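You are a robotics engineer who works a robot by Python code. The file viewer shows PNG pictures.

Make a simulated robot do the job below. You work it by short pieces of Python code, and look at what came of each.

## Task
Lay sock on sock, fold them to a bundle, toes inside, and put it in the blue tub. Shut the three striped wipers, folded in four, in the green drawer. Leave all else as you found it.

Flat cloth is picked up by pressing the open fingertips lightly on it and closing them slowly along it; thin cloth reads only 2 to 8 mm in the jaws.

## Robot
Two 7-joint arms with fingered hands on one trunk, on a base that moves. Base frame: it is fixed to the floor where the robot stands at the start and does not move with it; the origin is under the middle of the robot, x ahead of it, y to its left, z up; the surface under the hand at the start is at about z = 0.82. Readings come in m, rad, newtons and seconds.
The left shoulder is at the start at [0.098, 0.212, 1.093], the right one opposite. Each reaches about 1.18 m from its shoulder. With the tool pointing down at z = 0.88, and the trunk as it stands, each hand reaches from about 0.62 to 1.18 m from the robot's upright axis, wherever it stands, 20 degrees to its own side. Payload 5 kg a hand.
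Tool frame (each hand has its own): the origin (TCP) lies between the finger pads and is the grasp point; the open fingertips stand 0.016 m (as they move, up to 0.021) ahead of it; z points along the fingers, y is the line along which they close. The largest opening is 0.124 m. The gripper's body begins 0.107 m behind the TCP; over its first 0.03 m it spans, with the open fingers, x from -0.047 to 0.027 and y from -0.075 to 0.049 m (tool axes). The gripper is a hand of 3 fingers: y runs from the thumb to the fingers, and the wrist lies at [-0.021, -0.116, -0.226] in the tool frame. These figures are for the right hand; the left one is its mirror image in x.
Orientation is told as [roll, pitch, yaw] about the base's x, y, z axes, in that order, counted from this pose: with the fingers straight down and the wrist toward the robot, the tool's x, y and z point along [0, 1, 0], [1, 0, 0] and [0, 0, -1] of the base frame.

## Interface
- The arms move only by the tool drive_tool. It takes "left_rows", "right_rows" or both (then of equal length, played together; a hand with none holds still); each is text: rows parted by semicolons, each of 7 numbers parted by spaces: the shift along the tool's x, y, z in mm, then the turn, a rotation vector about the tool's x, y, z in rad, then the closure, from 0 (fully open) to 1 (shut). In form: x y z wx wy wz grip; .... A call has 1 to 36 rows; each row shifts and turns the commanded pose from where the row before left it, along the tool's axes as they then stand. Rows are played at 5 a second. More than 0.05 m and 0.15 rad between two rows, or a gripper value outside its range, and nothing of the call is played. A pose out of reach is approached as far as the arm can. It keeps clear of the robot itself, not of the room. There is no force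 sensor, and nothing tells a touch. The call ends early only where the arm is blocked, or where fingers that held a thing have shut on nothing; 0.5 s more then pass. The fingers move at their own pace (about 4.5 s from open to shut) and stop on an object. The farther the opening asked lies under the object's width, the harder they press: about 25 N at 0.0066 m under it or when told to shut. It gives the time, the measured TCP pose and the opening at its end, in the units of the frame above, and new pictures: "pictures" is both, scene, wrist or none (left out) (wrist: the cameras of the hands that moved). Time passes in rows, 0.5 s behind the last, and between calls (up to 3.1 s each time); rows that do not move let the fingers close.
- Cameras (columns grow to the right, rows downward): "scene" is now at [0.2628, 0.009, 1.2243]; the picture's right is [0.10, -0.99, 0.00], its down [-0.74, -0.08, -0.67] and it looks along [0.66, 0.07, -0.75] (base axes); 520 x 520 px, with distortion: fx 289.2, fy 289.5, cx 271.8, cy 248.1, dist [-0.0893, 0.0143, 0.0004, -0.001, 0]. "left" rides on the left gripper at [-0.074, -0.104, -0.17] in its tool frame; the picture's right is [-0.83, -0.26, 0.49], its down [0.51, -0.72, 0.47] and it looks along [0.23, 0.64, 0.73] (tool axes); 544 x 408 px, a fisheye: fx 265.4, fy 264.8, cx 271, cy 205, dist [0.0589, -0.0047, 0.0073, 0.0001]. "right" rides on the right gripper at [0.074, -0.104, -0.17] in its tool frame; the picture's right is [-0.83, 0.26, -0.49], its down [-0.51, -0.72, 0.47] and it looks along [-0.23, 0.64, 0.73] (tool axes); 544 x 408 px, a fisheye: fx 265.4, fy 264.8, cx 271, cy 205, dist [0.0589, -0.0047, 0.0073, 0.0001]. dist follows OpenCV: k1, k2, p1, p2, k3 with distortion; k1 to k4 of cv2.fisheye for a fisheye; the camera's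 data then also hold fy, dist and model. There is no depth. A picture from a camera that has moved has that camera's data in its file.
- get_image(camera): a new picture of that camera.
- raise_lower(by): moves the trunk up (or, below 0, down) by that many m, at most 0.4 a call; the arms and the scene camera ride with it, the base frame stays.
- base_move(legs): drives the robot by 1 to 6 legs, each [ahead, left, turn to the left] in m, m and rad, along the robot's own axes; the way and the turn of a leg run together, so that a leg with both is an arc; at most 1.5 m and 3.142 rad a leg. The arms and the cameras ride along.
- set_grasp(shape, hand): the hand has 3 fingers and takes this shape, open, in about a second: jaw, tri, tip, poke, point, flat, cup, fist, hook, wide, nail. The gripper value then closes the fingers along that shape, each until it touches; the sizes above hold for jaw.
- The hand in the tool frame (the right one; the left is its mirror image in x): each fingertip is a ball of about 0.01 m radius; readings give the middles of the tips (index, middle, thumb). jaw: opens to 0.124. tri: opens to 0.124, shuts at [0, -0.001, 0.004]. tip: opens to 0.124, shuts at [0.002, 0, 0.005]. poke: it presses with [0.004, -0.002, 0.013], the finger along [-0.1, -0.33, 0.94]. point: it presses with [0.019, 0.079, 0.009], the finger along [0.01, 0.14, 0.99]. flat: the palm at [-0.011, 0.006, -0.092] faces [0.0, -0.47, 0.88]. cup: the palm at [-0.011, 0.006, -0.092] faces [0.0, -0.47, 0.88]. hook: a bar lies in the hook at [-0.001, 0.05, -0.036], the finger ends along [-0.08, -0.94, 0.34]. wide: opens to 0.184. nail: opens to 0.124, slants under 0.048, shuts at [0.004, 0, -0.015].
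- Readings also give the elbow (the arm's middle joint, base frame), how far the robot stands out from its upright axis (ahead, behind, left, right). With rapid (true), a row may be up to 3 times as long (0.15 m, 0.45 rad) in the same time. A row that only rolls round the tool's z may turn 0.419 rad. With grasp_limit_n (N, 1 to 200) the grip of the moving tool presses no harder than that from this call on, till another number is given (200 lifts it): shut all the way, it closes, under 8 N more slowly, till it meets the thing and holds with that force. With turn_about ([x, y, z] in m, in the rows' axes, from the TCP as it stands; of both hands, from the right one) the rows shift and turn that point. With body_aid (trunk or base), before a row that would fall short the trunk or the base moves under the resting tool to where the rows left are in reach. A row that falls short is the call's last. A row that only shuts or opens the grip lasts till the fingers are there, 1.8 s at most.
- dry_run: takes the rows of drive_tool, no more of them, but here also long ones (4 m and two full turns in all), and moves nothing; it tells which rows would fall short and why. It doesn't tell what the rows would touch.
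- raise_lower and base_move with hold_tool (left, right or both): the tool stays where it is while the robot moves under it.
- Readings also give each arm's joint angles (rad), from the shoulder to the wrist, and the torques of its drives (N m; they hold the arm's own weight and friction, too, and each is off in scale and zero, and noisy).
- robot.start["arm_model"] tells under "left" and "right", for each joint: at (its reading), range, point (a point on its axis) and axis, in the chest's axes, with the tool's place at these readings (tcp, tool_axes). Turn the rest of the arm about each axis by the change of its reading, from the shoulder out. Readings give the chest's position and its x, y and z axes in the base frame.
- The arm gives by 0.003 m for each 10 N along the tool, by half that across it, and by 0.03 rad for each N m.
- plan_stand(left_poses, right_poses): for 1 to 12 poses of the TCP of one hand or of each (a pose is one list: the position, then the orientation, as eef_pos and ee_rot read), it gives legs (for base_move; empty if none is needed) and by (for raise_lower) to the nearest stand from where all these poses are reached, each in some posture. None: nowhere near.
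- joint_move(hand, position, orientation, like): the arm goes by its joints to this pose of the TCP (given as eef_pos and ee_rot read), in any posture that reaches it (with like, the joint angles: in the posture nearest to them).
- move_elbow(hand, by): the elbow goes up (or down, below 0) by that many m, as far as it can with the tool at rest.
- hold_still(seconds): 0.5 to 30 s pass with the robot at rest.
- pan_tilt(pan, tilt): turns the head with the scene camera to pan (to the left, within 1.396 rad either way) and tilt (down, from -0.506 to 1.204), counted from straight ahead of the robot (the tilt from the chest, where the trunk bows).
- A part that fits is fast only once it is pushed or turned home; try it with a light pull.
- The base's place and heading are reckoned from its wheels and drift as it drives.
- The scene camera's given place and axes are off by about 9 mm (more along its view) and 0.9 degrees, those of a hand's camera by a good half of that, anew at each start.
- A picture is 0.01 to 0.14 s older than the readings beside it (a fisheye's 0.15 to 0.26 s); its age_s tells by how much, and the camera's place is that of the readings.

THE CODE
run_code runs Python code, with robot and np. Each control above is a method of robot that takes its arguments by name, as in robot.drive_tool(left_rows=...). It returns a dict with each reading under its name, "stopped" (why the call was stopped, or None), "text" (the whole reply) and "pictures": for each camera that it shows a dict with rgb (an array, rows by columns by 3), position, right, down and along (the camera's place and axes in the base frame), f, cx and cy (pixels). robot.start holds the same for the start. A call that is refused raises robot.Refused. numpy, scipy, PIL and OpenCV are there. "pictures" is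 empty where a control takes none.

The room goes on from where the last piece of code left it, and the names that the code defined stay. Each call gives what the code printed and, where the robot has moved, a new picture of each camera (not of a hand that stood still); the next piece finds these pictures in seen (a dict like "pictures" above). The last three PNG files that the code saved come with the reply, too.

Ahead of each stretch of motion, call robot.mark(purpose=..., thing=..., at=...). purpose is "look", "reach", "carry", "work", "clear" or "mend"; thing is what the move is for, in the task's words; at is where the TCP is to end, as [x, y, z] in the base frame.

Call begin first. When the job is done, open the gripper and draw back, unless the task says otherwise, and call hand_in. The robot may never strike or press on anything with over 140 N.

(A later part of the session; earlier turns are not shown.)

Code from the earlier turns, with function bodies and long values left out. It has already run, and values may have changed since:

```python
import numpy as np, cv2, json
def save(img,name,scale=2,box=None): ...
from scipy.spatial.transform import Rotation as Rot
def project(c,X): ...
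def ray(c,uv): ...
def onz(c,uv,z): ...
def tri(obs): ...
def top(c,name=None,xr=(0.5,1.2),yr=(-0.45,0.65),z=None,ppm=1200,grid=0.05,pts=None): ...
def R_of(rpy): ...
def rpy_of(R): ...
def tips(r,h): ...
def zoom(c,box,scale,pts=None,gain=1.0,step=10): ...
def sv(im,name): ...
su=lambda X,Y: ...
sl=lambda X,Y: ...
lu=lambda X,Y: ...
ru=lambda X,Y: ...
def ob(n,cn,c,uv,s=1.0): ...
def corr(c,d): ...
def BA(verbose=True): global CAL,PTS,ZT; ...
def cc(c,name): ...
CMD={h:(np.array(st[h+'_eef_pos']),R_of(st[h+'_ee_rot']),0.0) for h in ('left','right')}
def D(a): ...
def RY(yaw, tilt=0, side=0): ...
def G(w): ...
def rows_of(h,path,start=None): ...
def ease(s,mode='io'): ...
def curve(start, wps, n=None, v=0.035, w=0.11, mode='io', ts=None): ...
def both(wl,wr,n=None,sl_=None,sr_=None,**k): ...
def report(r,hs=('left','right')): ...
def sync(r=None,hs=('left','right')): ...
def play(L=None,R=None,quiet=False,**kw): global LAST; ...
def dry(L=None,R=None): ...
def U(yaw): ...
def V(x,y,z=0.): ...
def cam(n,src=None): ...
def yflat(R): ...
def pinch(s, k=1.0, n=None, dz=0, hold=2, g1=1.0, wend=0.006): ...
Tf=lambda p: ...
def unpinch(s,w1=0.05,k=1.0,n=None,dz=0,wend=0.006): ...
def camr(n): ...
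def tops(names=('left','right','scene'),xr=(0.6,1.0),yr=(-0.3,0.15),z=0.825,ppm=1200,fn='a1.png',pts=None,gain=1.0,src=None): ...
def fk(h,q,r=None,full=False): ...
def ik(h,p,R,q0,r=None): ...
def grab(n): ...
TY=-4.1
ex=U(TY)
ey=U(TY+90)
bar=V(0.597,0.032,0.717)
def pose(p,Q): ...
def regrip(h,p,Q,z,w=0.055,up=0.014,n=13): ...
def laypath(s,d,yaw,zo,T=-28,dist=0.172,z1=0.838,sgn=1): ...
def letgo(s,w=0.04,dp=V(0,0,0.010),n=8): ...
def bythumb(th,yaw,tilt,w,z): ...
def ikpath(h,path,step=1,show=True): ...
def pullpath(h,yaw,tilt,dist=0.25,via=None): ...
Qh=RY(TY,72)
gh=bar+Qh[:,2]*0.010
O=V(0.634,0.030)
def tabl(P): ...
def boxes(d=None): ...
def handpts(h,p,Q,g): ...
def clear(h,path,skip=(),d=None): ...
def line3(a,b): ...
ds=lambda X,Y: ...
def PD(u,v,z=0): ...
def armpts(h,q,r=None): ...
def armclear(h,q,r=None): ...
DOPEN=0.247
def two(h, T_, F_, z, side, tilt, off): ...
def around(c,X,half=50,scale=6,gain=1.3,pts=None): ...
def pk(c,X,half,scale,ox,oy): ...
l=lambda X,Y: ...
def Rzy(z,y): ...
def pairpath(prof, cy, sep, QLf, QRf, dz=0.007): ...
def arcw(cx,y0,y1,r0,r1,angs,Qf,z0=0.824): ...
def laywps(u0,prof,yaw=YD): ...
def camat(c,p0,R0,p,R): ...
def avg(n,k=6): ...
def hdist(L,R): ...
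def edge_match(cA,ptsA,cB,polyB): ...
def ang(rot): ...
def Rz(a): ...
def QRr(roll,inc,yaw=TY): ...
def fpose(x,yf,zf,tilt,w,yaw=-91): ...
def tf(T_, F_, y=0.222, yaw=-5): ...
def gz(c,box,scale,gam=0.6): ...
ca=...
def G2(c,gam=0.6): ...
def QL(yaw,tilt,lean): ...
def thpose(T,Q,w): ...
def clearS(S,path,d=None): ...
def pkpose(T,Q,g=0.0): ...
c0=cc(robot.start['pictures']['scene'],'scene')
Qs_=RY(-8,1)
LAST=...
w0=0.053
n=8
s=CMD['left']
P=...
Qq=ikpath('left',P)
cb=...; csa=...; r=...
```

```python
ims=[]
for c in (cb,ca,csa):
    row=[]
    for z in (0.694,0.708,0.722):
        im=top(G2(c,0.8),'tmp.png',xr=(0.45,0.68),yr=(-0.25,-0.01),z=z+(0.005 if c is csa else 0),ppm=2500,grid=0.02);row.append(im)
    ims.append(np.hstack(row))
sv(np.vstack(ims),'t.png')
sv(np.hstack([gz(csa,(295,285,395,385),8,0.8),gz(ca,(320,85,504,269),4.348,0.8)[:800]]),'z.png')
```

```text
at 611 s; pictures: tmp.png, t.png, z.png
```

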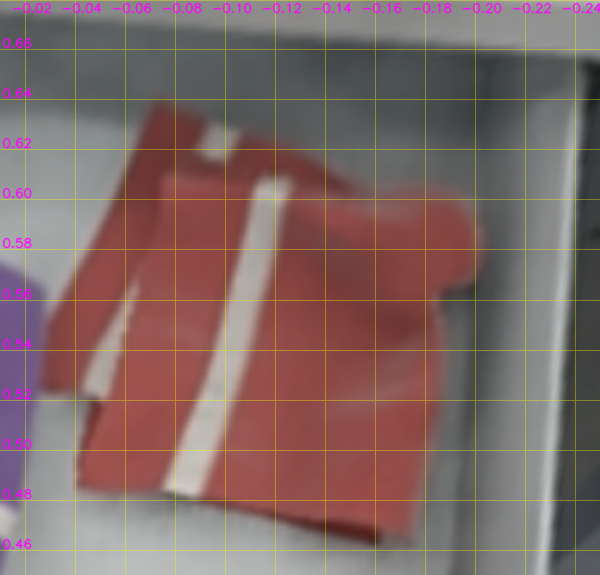

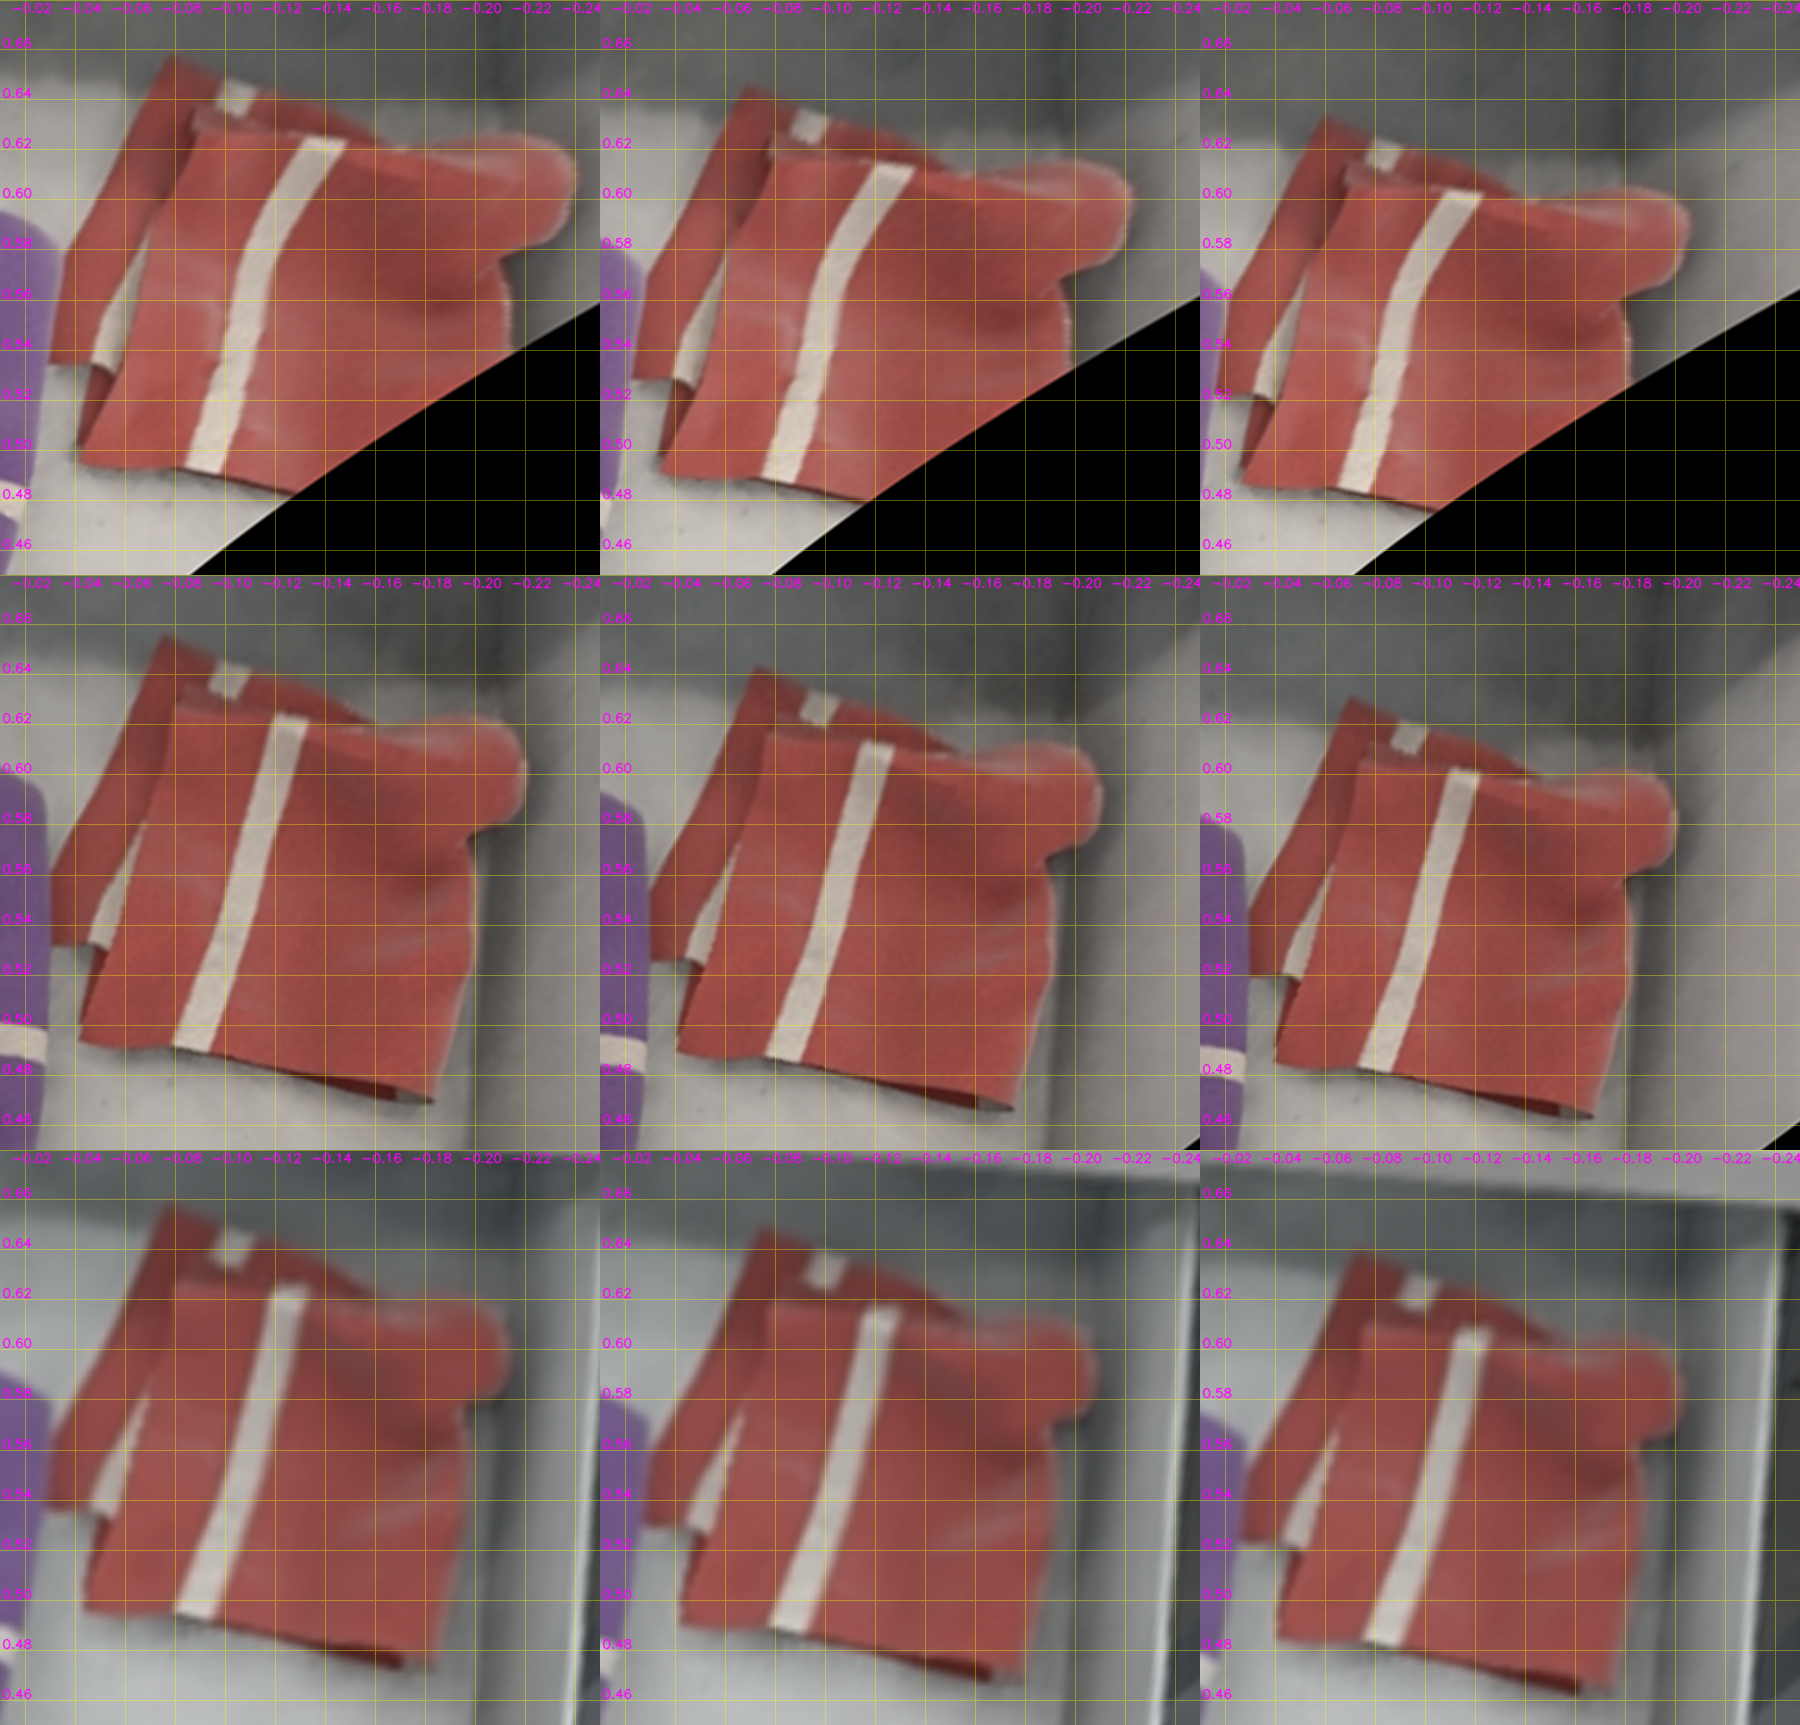

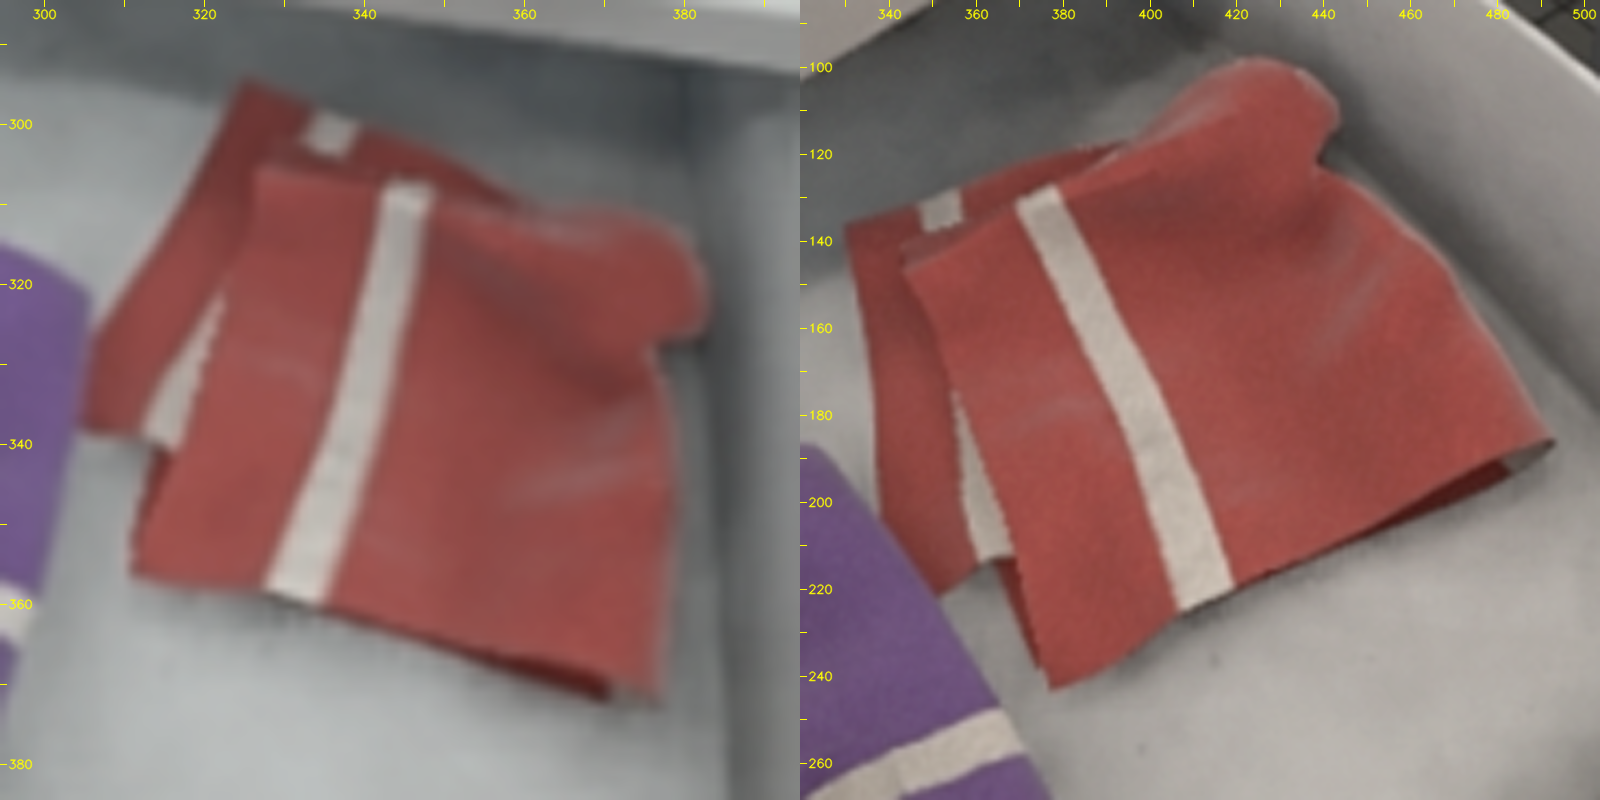

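```python
print(bar,gh,DOPEN)
print(onz(csa,[(224,418),(260,426),(296,430)],0.722))
sv(gz(csa,(200,380,320,445),10,0.9),'z.png')
q0=LAST['left_joint angles']
def evalp(p,Q,g=G(0.04),q=q0):
    q,e,er=ik('left',p,Q,q);c=clear('left',[(p,Q,g)]);a=armclear('left',q)
    return q,e,min(v[0] for v in c.values()),a['front'][0]
for tilt in (15,30,45,60,72):
    out=[]
    for x in (0.56,0.52,0.48,0.44,0.40):
        for y in (0.10,0.04):
            for z in (0.80,0.82,0.84,0.86):
                q,e,c,a=evalp(V(x,y,z),RY(0,tilt))
                if e<0.001 and q[3]<2.47 and c>0.018 and a>0.11: out.append((x,y,z,round(q[3],2),c,a))
    print(tilt,out)
```

```text
[0.597 0.032 0.717] [0.6065 0.0313 0.7139] 0.247
[[ 0.3528  0.1152  0.722 ]
 [ 0.3467  0.0477  0.722 ]
 [ 0.3466 -0.0175  0.722 ]]
15 [(0.56, 0.1, 0.8, np.float64(2.46), 0.019, 0.177), (0.56, 0.04, 0.82, np.float64(2.44), 0.026, 0.153), (0.56, 0.04, 0.84, np.float64(2.46), 0.033, 0.162)]
30 [(0.56, 0.1, 0.8, np.float64(2.47), 0.032, 0.157), (0.56, 0.04, 0.8, np.float64(2.42), 0.027, 0.139), (0.56, 0.04, 0.82, np.float64(2.45), 0.029, 0.143)]
45 [(0.56, 0.1, 0.8, np.float64(2.41), 0.035, 0.117), (0.56, 0.1, 0.82, np.float64(2.45), 0.039, 0.133), (0.56, 0.04, 0.8, np.float64(2.37), 0.031, 0.114), (0.56, 0.04, 0.82, np.float64(2.4), 0.035, 0.131), (0.56, 0.04, 0.84, np.float64(2.44), 0.047, 0.144), (0.56, 0.04, 0.86, np.float64(2.47), 0.062, 0.149), (0.52, 0.04, 0.82, np.float64(2.46), 0.03, 0.156)]
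60 [(0.56, 0.1, 0.86, np.float64(2.42), 0.05, 0.121), (0.56, 0.04, 0.86, np.float64(2.37), 0.049, 0.118), (0.52, 0.1, 0.84, np.float64(2.43), 0.028, 0.142), (0.52, 0.1, 0.86, np.float64(2.47), 0.045, 0.152), (0.52, 0.04, 0.84, np.float64(2.38), 0.031, 0.138), (0.52, 0.04, 0.86, np.float64(2.42), 0.047, 0.149), (0.48, 0.04, 0.86, np.float64(2.46), 0.037, 0.183)]
72 [(0.52, 0.1, 0.84, np.float64(2.31), 0.021, 0.123), (0.52, 0.1, 0.86, np.float64(2.36), 0.034, 0.127), (0.52, 0.04, 0.84, np.float64(2.27), 0.023, 0.119), (0.52, 0.04, 0.86, np.float64(2.31), 0.037, 0.123), (0.48, 0.1, 0.86, np.float64(2.39), 0.021, 0.166), (0.48, 0.04, 0.86, np.float64(2.35), 0.021, 0.162), (0.44, 0.1, 0.86, np.float64(2.43), 0.027, 0.205), (0.44, 0.04, 0.86, np.float64(2.38), 0.026, 0.201), (0.4, 0.1, 0.86, np.float64(2.45), 0.033, 0.245), (0.4, 0.04, 0.86, np.float64(2.4), 0.033, 0.236)]
at 611 s; pictures: z.png
```

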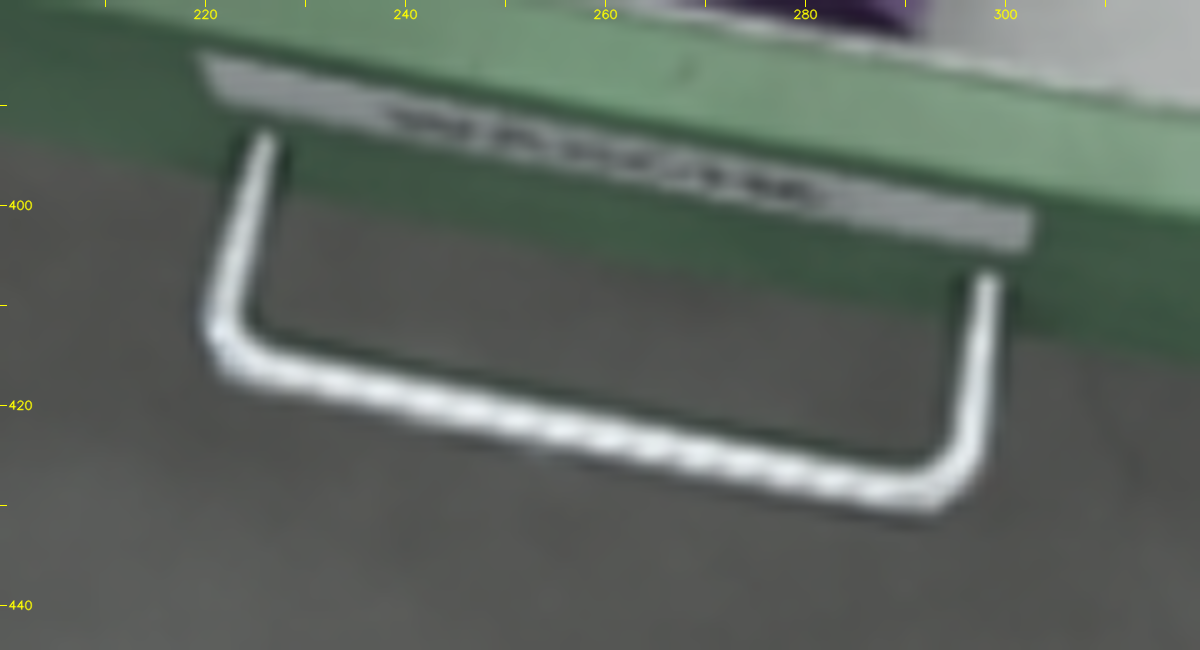

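```python
gho=gh-ex*DOPEN;zt=Qh[:,2];gw=G(0.036)
W=[(V(0.555,0.09,0.812),RY(-2,15),G(0.044)),(V(0.556,0.04,0.829),RY(0,35),G(0.04)),(V(0.522,0.025,0.852),RY(2,56),gw),(V(0.46,0.02,0.867),RY(3,70),gw),(V(0.388,0.022,0.857),RY(3,76),gw),(V(0.322,0.04,0.808),RY(0,76),gw),(gho-0.04*zt+V(0,0,0.004),RY(TY,73),gw),(gho-0.018*zt,Qh,gw)]
P=curve(CMD['left'],W,n=28,ts=[3.,3.4,3.6,2.8,2.6,3.,3.2,1.6])
print(clear('left',P));Qq=ikpath('left',P);print([armclear('left',q)['front'][0] for q in Qq]);print(Qq[:,3].round(2))
print(max(Rot.from_matrix(a[1].T@b[1]).magnitude() for a,b in zip([CMD['left']]+P,P)),max(np.linalg.norm(b[0]-a[0]) for a,b in zip([CMD['left']]+P,P)))
r=dry(P)
```

```text
{'front': (0.021, 27, 0), 'handle': (0.009, 27, 2), 'table': (0.025, 3, 3), 'sideL': (0.097, 0, 1), 'sideR': (0.141, 12, 11)}
  min [ 0.79  0.64 -1.89  2.1  -1.91 -1.8   1.2 ] max [ 1.18  1.02 -1.05  2.49  0.39 -1.47  1.75] err 0.0
[0.224, 0.214, 0.205, 0.194, 0.182, 0.172, 0.162, 0.152, 0.146, 0.143, 0.144, 0.147, 0.152, 0.163, 0.177, 0.193, 0.212, 0.228, 0.249, 0.265, 0.271, 0.273, 0.275, 0.275, 0.275, 0.272, 0.267, 0.262]
[2.48 2.48 2.48 2.48 2.48 2.49 2.48 2.48 2.46 2.45 2.44 2.42 2.41 2.39 2.37 2.36 2.35 2.33 2.31 2.28 2.25 2.21 2.17 2.14 2.12 2.11 2.1  2.1 ]
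0.10628371702730553 0.032186042072254784
every row is in reach
left fingertips at the last pose, as now bent (base frame): [[0.354, 0.041, 0.747], [0.357, 0.064, 0.751], [0.335, 0.049, 0.69]]
at 611 s; pictures: scene
```

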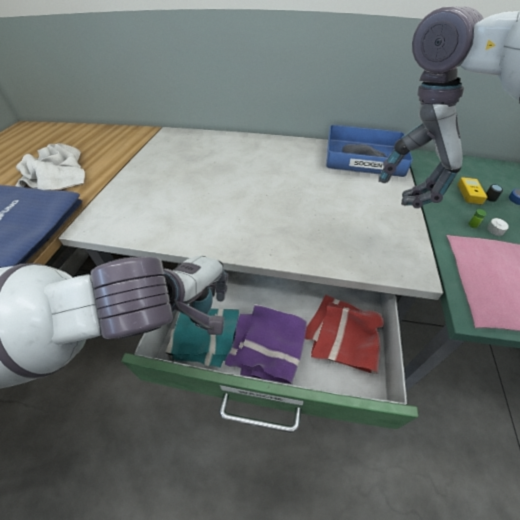

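```python
W[-1]=(gho,Qh,gw)
P=curve(CMD['left'],W,n=29,ts=[3.,3.4,3.6,2.8,2.6,3.,3.2,2.4])
print(clear('left',P))
r=dry(P)
if 'every row' in r['text']:
    robot.mark(purpose='reach',thing='handle of the green drawer',at=list(gho))
    r=play(P);print(tips(r,'left').round(4),r['left_joint angles'],armclear('left',r['left_joint angles'],r))
    cb=avg('left');sv(gz(cb,(160,120,400,360),4,0.8),'z.png')
```

```text
{'front': (0.004, 28, 1), 'handle': (0.006, 28, 0), 'table': (0.025, 3, 3), 'sideL': (0.096, 0, 1), 'sideR': (0.141, 13, 11)}
every row is in reach
left fingertips at the last pose, as now bent (base frame): [[0.372, 0.04, 0.741], [0.375, 0.062, 0.745], [0.353, 0.048, 0.684]]
l t=617.4 [0.3595 0.0482 0.7136] err mm [-0.6 -0.8 -0.3] rot 0.002 w 0.0357 tipz [0.7379 0.7382 0.6852] tq [6.89, 13.63, 2.37, 11.0]
[[0.3723 0.0392 0.7379]
 [0.3741 0.0631 0.7382]
 [0.3542 0.0483 0.6852]] [0.724, 0.737, -1.721, 2.086, -1.805, -1.667, 1.789] {'front': (0.277, 4), 'handle': (0.236, 7), 'table': (0.513, 0), 'sideL': (0.277, 4), 'sideR': (0.381, 8)}
at 617 s; pictures: scene, left, z.png
```

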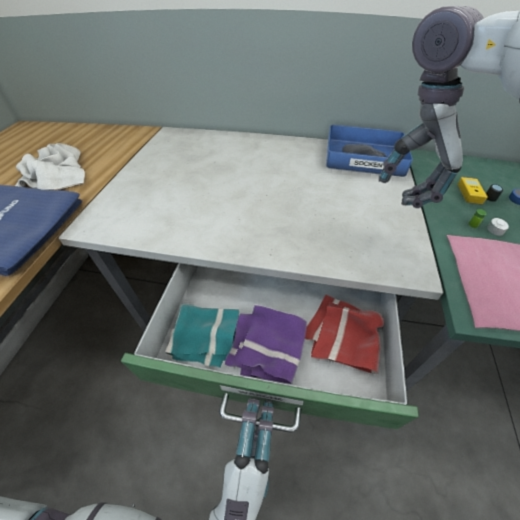

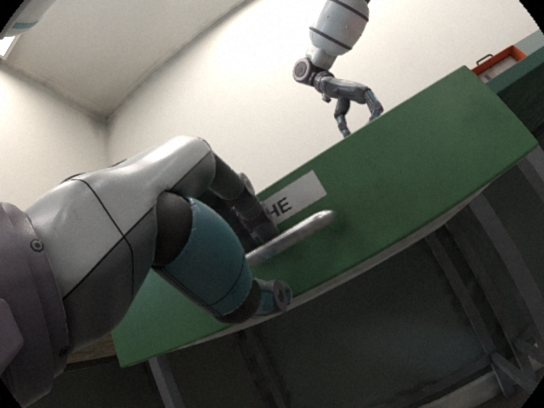

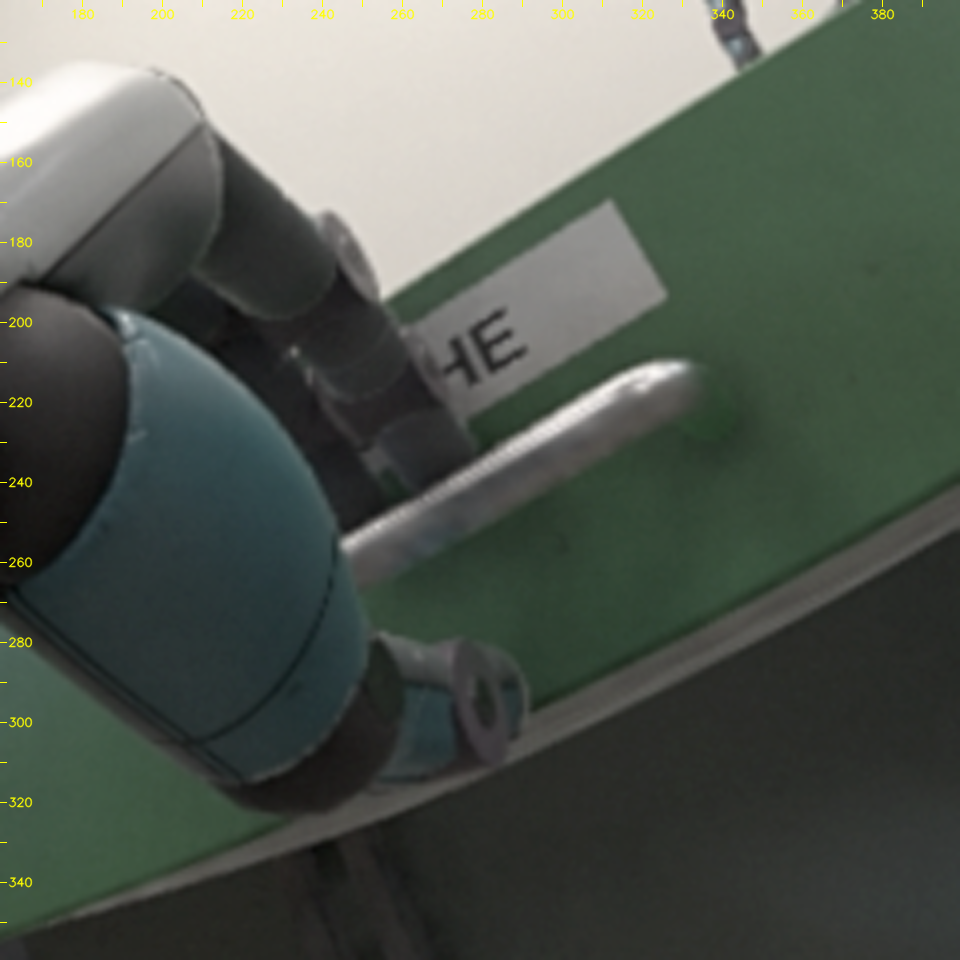

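```python
csa=avg('scene');top(csa,'t.png',xr=(0.38,0.70),yr=(-0.27,0.33),z=0.703,ppm=2600)
s=CMD['left']
P=[(s[0],s[1],s[2]+(1-s[2])*i/5) for i in range(1,6)]+[(s[0],s[1],1.0)]
P+=curve(P[-1],[(gh+ex*0.001,Qh,1.0)],n=20)
print([round(float(np.linalg.norm(b[0]-a[0])),3) for a,b in zip([CMD['left']]+P,P)])
r=dry(P)
if 'every row' in r['text']:
    robot.mark(purpose='work',thing='push the green drawer shut',at=list(gh))
    r=play(P);print(tips(r,'left').round(4),r['left_joint angles'],r['left_joint torques'])
```

```text
[0.0, 0.0, 0.0, 0.0, 0.0, 0.0, 0.007, 0.008, 0.01, 0.011, 0.013, 0.014, 0.014, 0.015, 0.016, 0.016, 0.016, 0.016, 0.015, 0.014, 0.014, 0.013, 0.011, 0.01, 0.008, 0.007]
every row is in reach
left fingertips at the last pose, as now bent (base frame): [[0.619, 0.022, 0.738], [0.621, 0.046, 0.738], [0.601, 0.031, 0.685]]
STOPPED: stopped in row 12 (left hand): the held thing left the tool; the commanded pose is now the measured one
l t=622.2 [0.412  0.0434 0.7132] err mm [-195.5   12.2   -0.7] rot 0.011 w 0.0 tipz [0.7151 0.715  0.7053] tq [14.2, 12.49, 7.43, 12.64]
time: 622.2
left_eef_pos: [0.412, 0.0434, 0.7132]
left_ee_rot: [-0.008, -1.265, -0.07]
left_gripper_width: 0.0
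left_shape: jaw
left_fingertips: [[-0.0078, 0.0029, 0.0029], [0.0144, 0.0023, 0.0013], [0.0028, -0.0076, 0.002]]
left_joint angles: [0.789, 0.728, -1.677, 2.063, -1.73, -1.614, 1.822]
left_joint torques: [14.2, 12.49, 7.43, 12.64, -2.53, -0.7, 0.34]
left_elbow: [0.1729, 0.504, 0.8129]
right_eef_pos: [0.7401, -0.1811, 0.981]
right_ee_rot: [-0.119, 0.48, -1.897]
right_gripper_width: 0.0389
right_shape: jaw
right_fingertips: [[0.0094, 0.0302, 0.0047], [-0.016, 0.0304, 0.0046], [-0.0004, 
Traceback (most recent call last):
  File "code297", line 9, in <module>
    r=play(P);print(tips(r,'left').round(4),r['left_joint angles'],r['left_joint torques'])
  File "code6", line 64, in play
    print(r['text'][:600]); sync(r,hs); raise RuntimeError('stopped')
                                        ^^^^^^^^^^^^^^^^^^^^^^^^^^^^^
RuntimeError: stopped
at 622 s; pictures: scene, left, t.png
```

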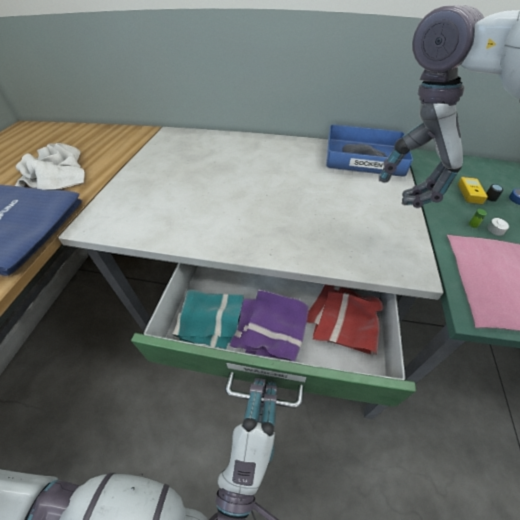

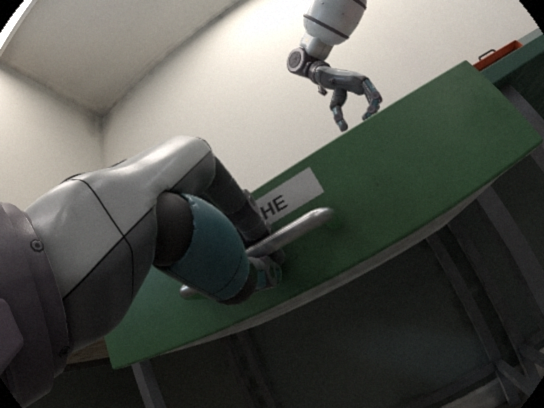

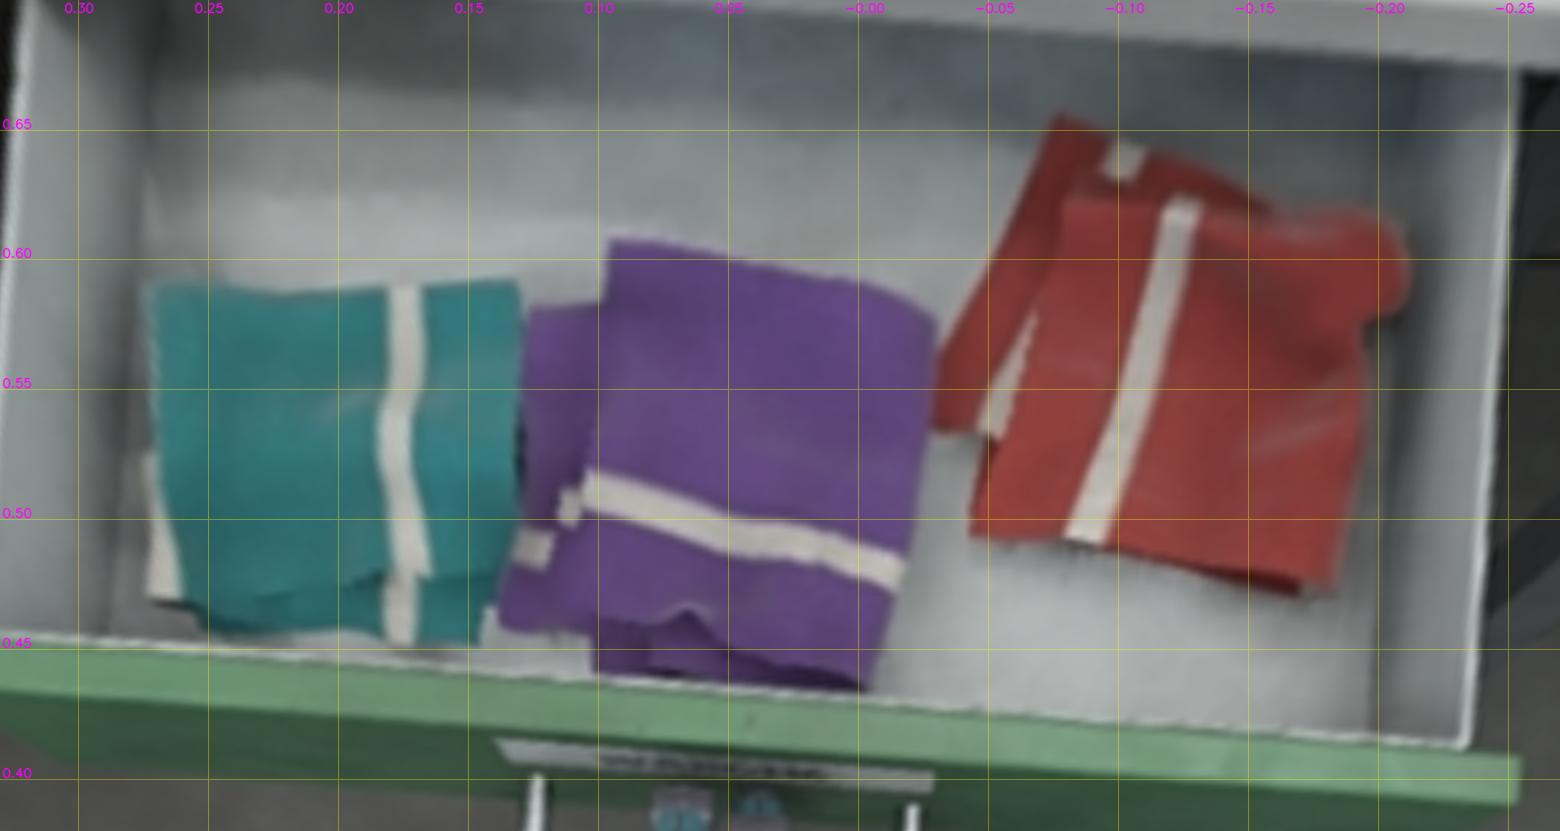

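```python
cs2=avg('scene');cb=avg('left')
a=top(csa,'tmp.png',xr=(0.32,0.50),yr=(-0.27,0.33),z=0.787+0.005,ppm=2600,grid=0.02);b=top(cs2,'tmp.png',xr=(0.32,0.50),yr=(-0.27,0.33),z=0.787+0.005,ppm=2600,grid=0.02)
sv(np.vstack([a,b]),'t.png')
sv(np.hstack([gz(cs2,(210,350,320,440),8,0.9),gz(cb,(180,150,360,330),4,0.7)]),'z.png')
print(CMD['left'][0],tips(LAST,'left'))
```

```text
[0.412  0.0434 0.7132] [[0.415  0.0353 0.7151]
 [0.415  0.0576 0.715 ]
 [0.4118 0.0462 0.7053]]
at 622 s; pictures: tmp.png, t.png, z.png
```

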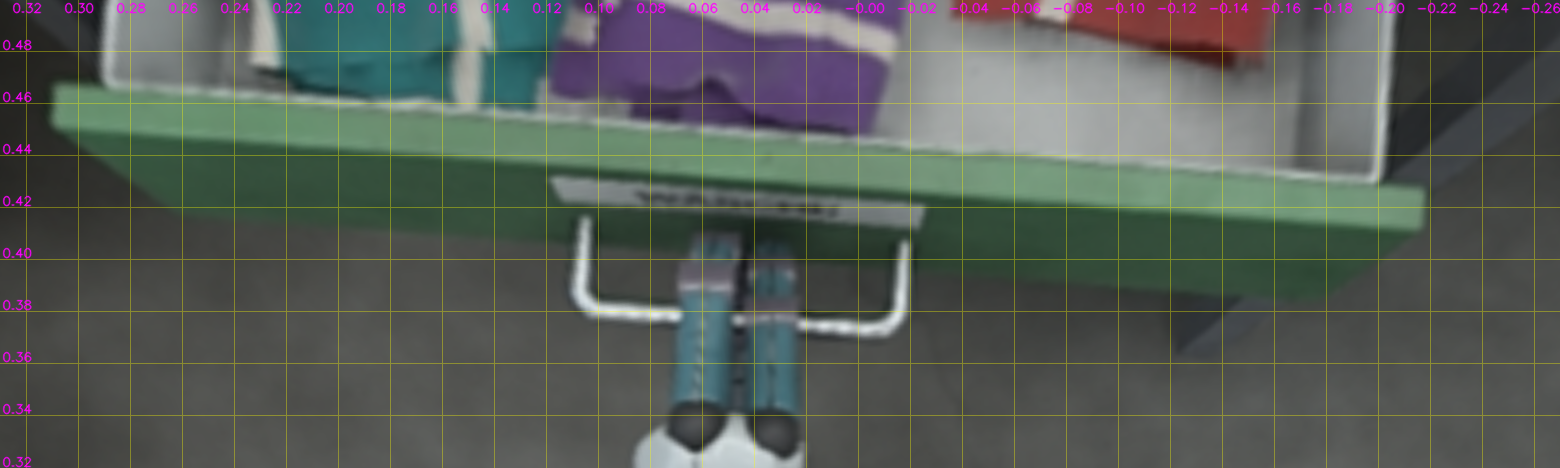

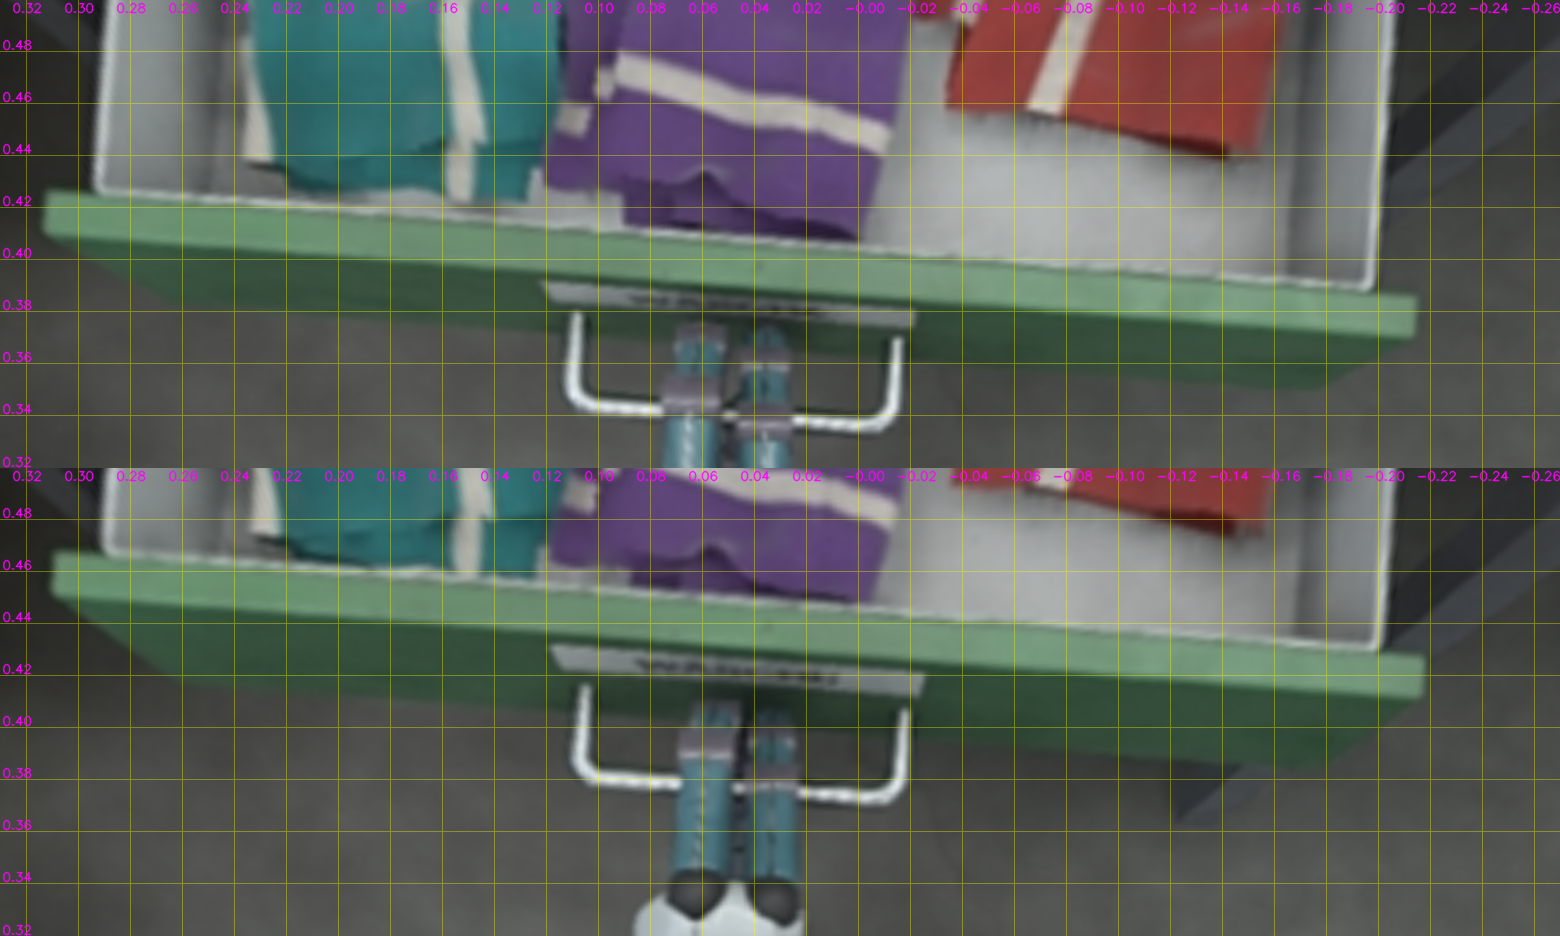

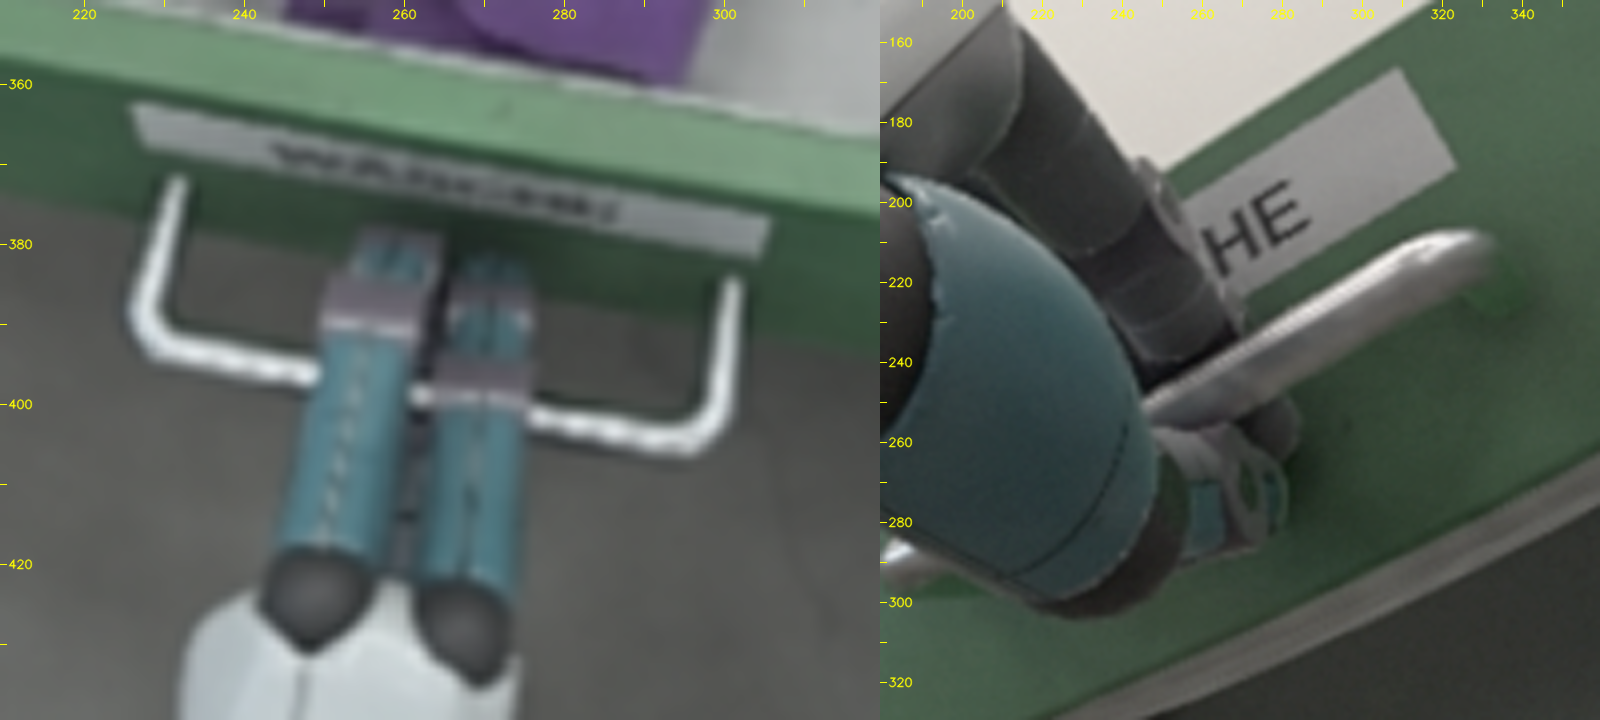

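```python
s=CMD['left'];pe=s[0]+ex*0.209;pe[2]=0.7135
P=curve(s,[(pe,Qh,1.0)],n=17)
print(clear('left',[P[-1]],d=0.0))
r=dry(P)
if 'every row' in r['text']:
    robot.mark(purpose='work',thing='push the green drawer shut',at=list(pe))
    r=play(P);print(tips(r,'left').round(4),r['left_joint torques'])
    cs3=avg('scene');cb=avg('left')
    sv(np.hstack([gz(cs3,(160,240,420,380),4,0.9),gz(cb,(180,120,460,400),2,0.7)]),'z.png')
```

```text
{'front': (-0.004, 0, 1), 'handle': (-0.01, 0, 0), 'table': (0.025, 0, 3), 'sideL': (0.215, 0, 1), 'sideR': (0.217, 0, 0)}
every row is in reach
left fingertips at the last pose, as now bent (base frame): [[0.624, 0.022, 0.715], [0.624, 0.044, 0.714], [0.62, 0.031, 0.705]]
l t=626.1 [0.6151 0.0276 0.7119] err mm [-5.4 -0.9 -1.6] rot 0.002 w 0.0 tipz [0.7138 0.7137 0.7024] tq [33.09, 10.82, 17.32, 9.76]
[[0.6167 0.0206 0.7138]
 [0.6181 0.0418 0.7137]
 [0.615  0.0299 0.7024]] [33.09, 10.82, 17.32, 9.76, -1.96, -1.58, 0.06]
at 626 s; pictures: scene, left, z.png
```

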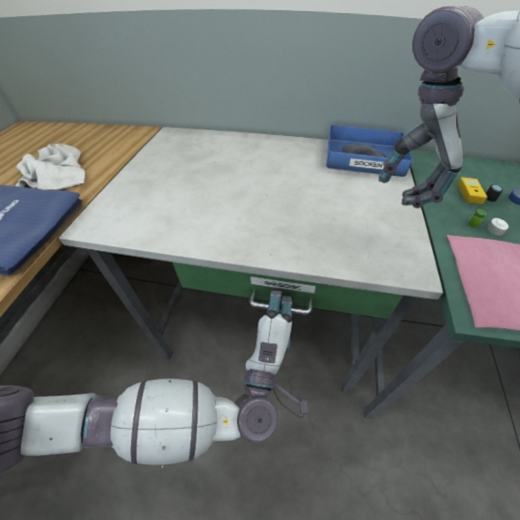

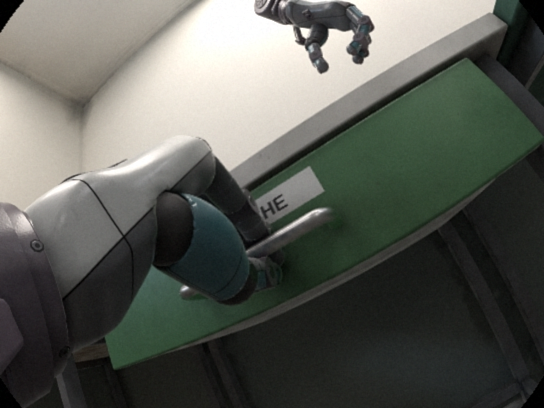

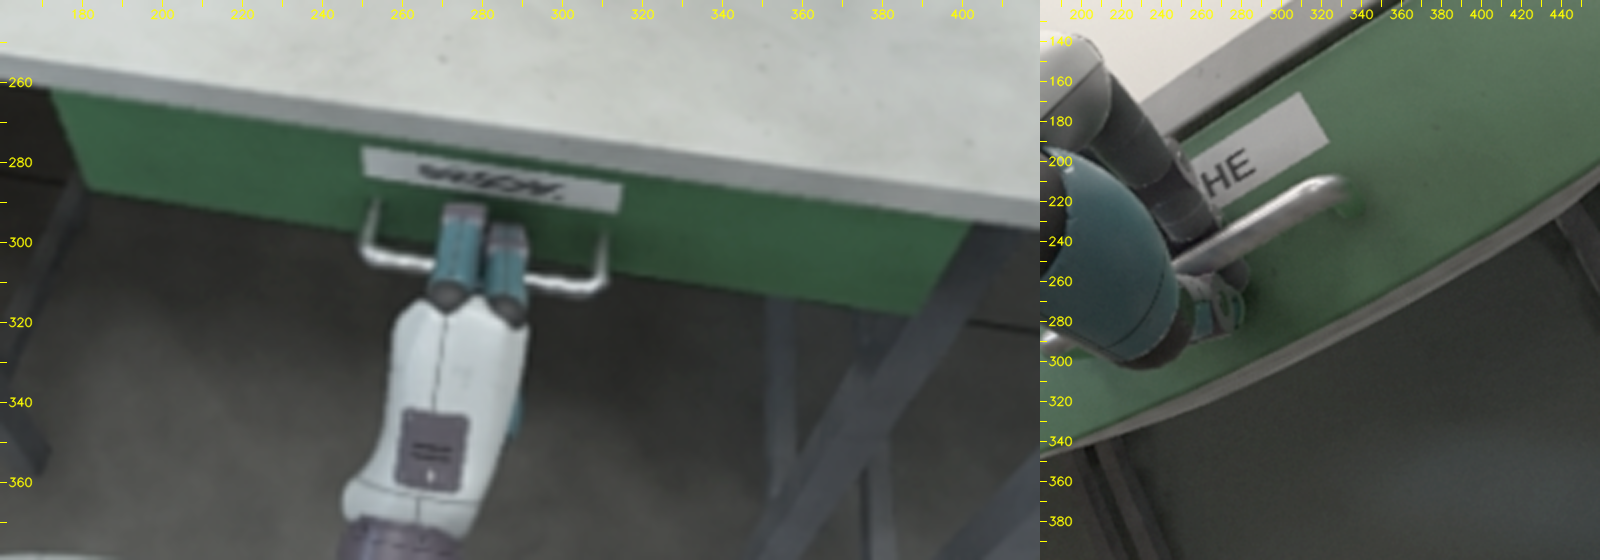

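```python
def front_view(c,u,vr=(-0.36,0.36),zr=(0.66,0.84),ppm=2200):
    H=int((zr[1]-zr[0])*ppm);Wd=int((vr[1]-vr[0])*ppm)
    Z,Vv=np.meshgrid(zr[1]-(np.arange(H)+.5)/ppm,vr[1]-(np.arange(Wd)+.5)/ppm,indexing='ij')
    X=O[None,None,:]*V(1,1,0)+ex*u+Vv[...,None]*ey+Z[...,None]*V(0,0,1)
    uv=project(c,X).reshape(H,Wd,2).astype(np.float32)
    im=cv2.remap(np.ascontiguousarray(c['rgb']),uv[...,0],uv[...,1],cv2.INTER_CUBIC)
    for z in np.arange(zr[0],zr[1],0.02):
        r_=int((zr[1]-z)*ppm);cv2.line(im,(0,r_),(Wd,r_),(255,255,0),1);cv2.putText(im,'%.2f'%z,(2,r_-2),0,0.42,(255,0,255),1,cv2.LINE_AA)
    return im
cands=[(k,v) for k,v in globals().items() if isinstance(v,dict) and 'rgb' in v and v['rgb'].shape[0]==520]
print([(k,np.round(v['position'],3).tolist()) for k,v in cands][:40])
sv(np.vstack([front_view(c0,0),front_view(cs3,0)]),'t.png')
```

```text
[('S0', [0.263, 0.009, 1.224]), ('cs', [0.251, 0.019, 1.313]), ('V5', [0.25, 0.019, 1.312]), ('cs2', [0.251, 0.019, 1.313]), ('c0', [0.274, 0.019, 1.215]), ('csa', [0.251, 0.019, 1.313]), ('cs3', [0.25, 0.019, 1.313])]
at 626 s; pictures: t.png
```

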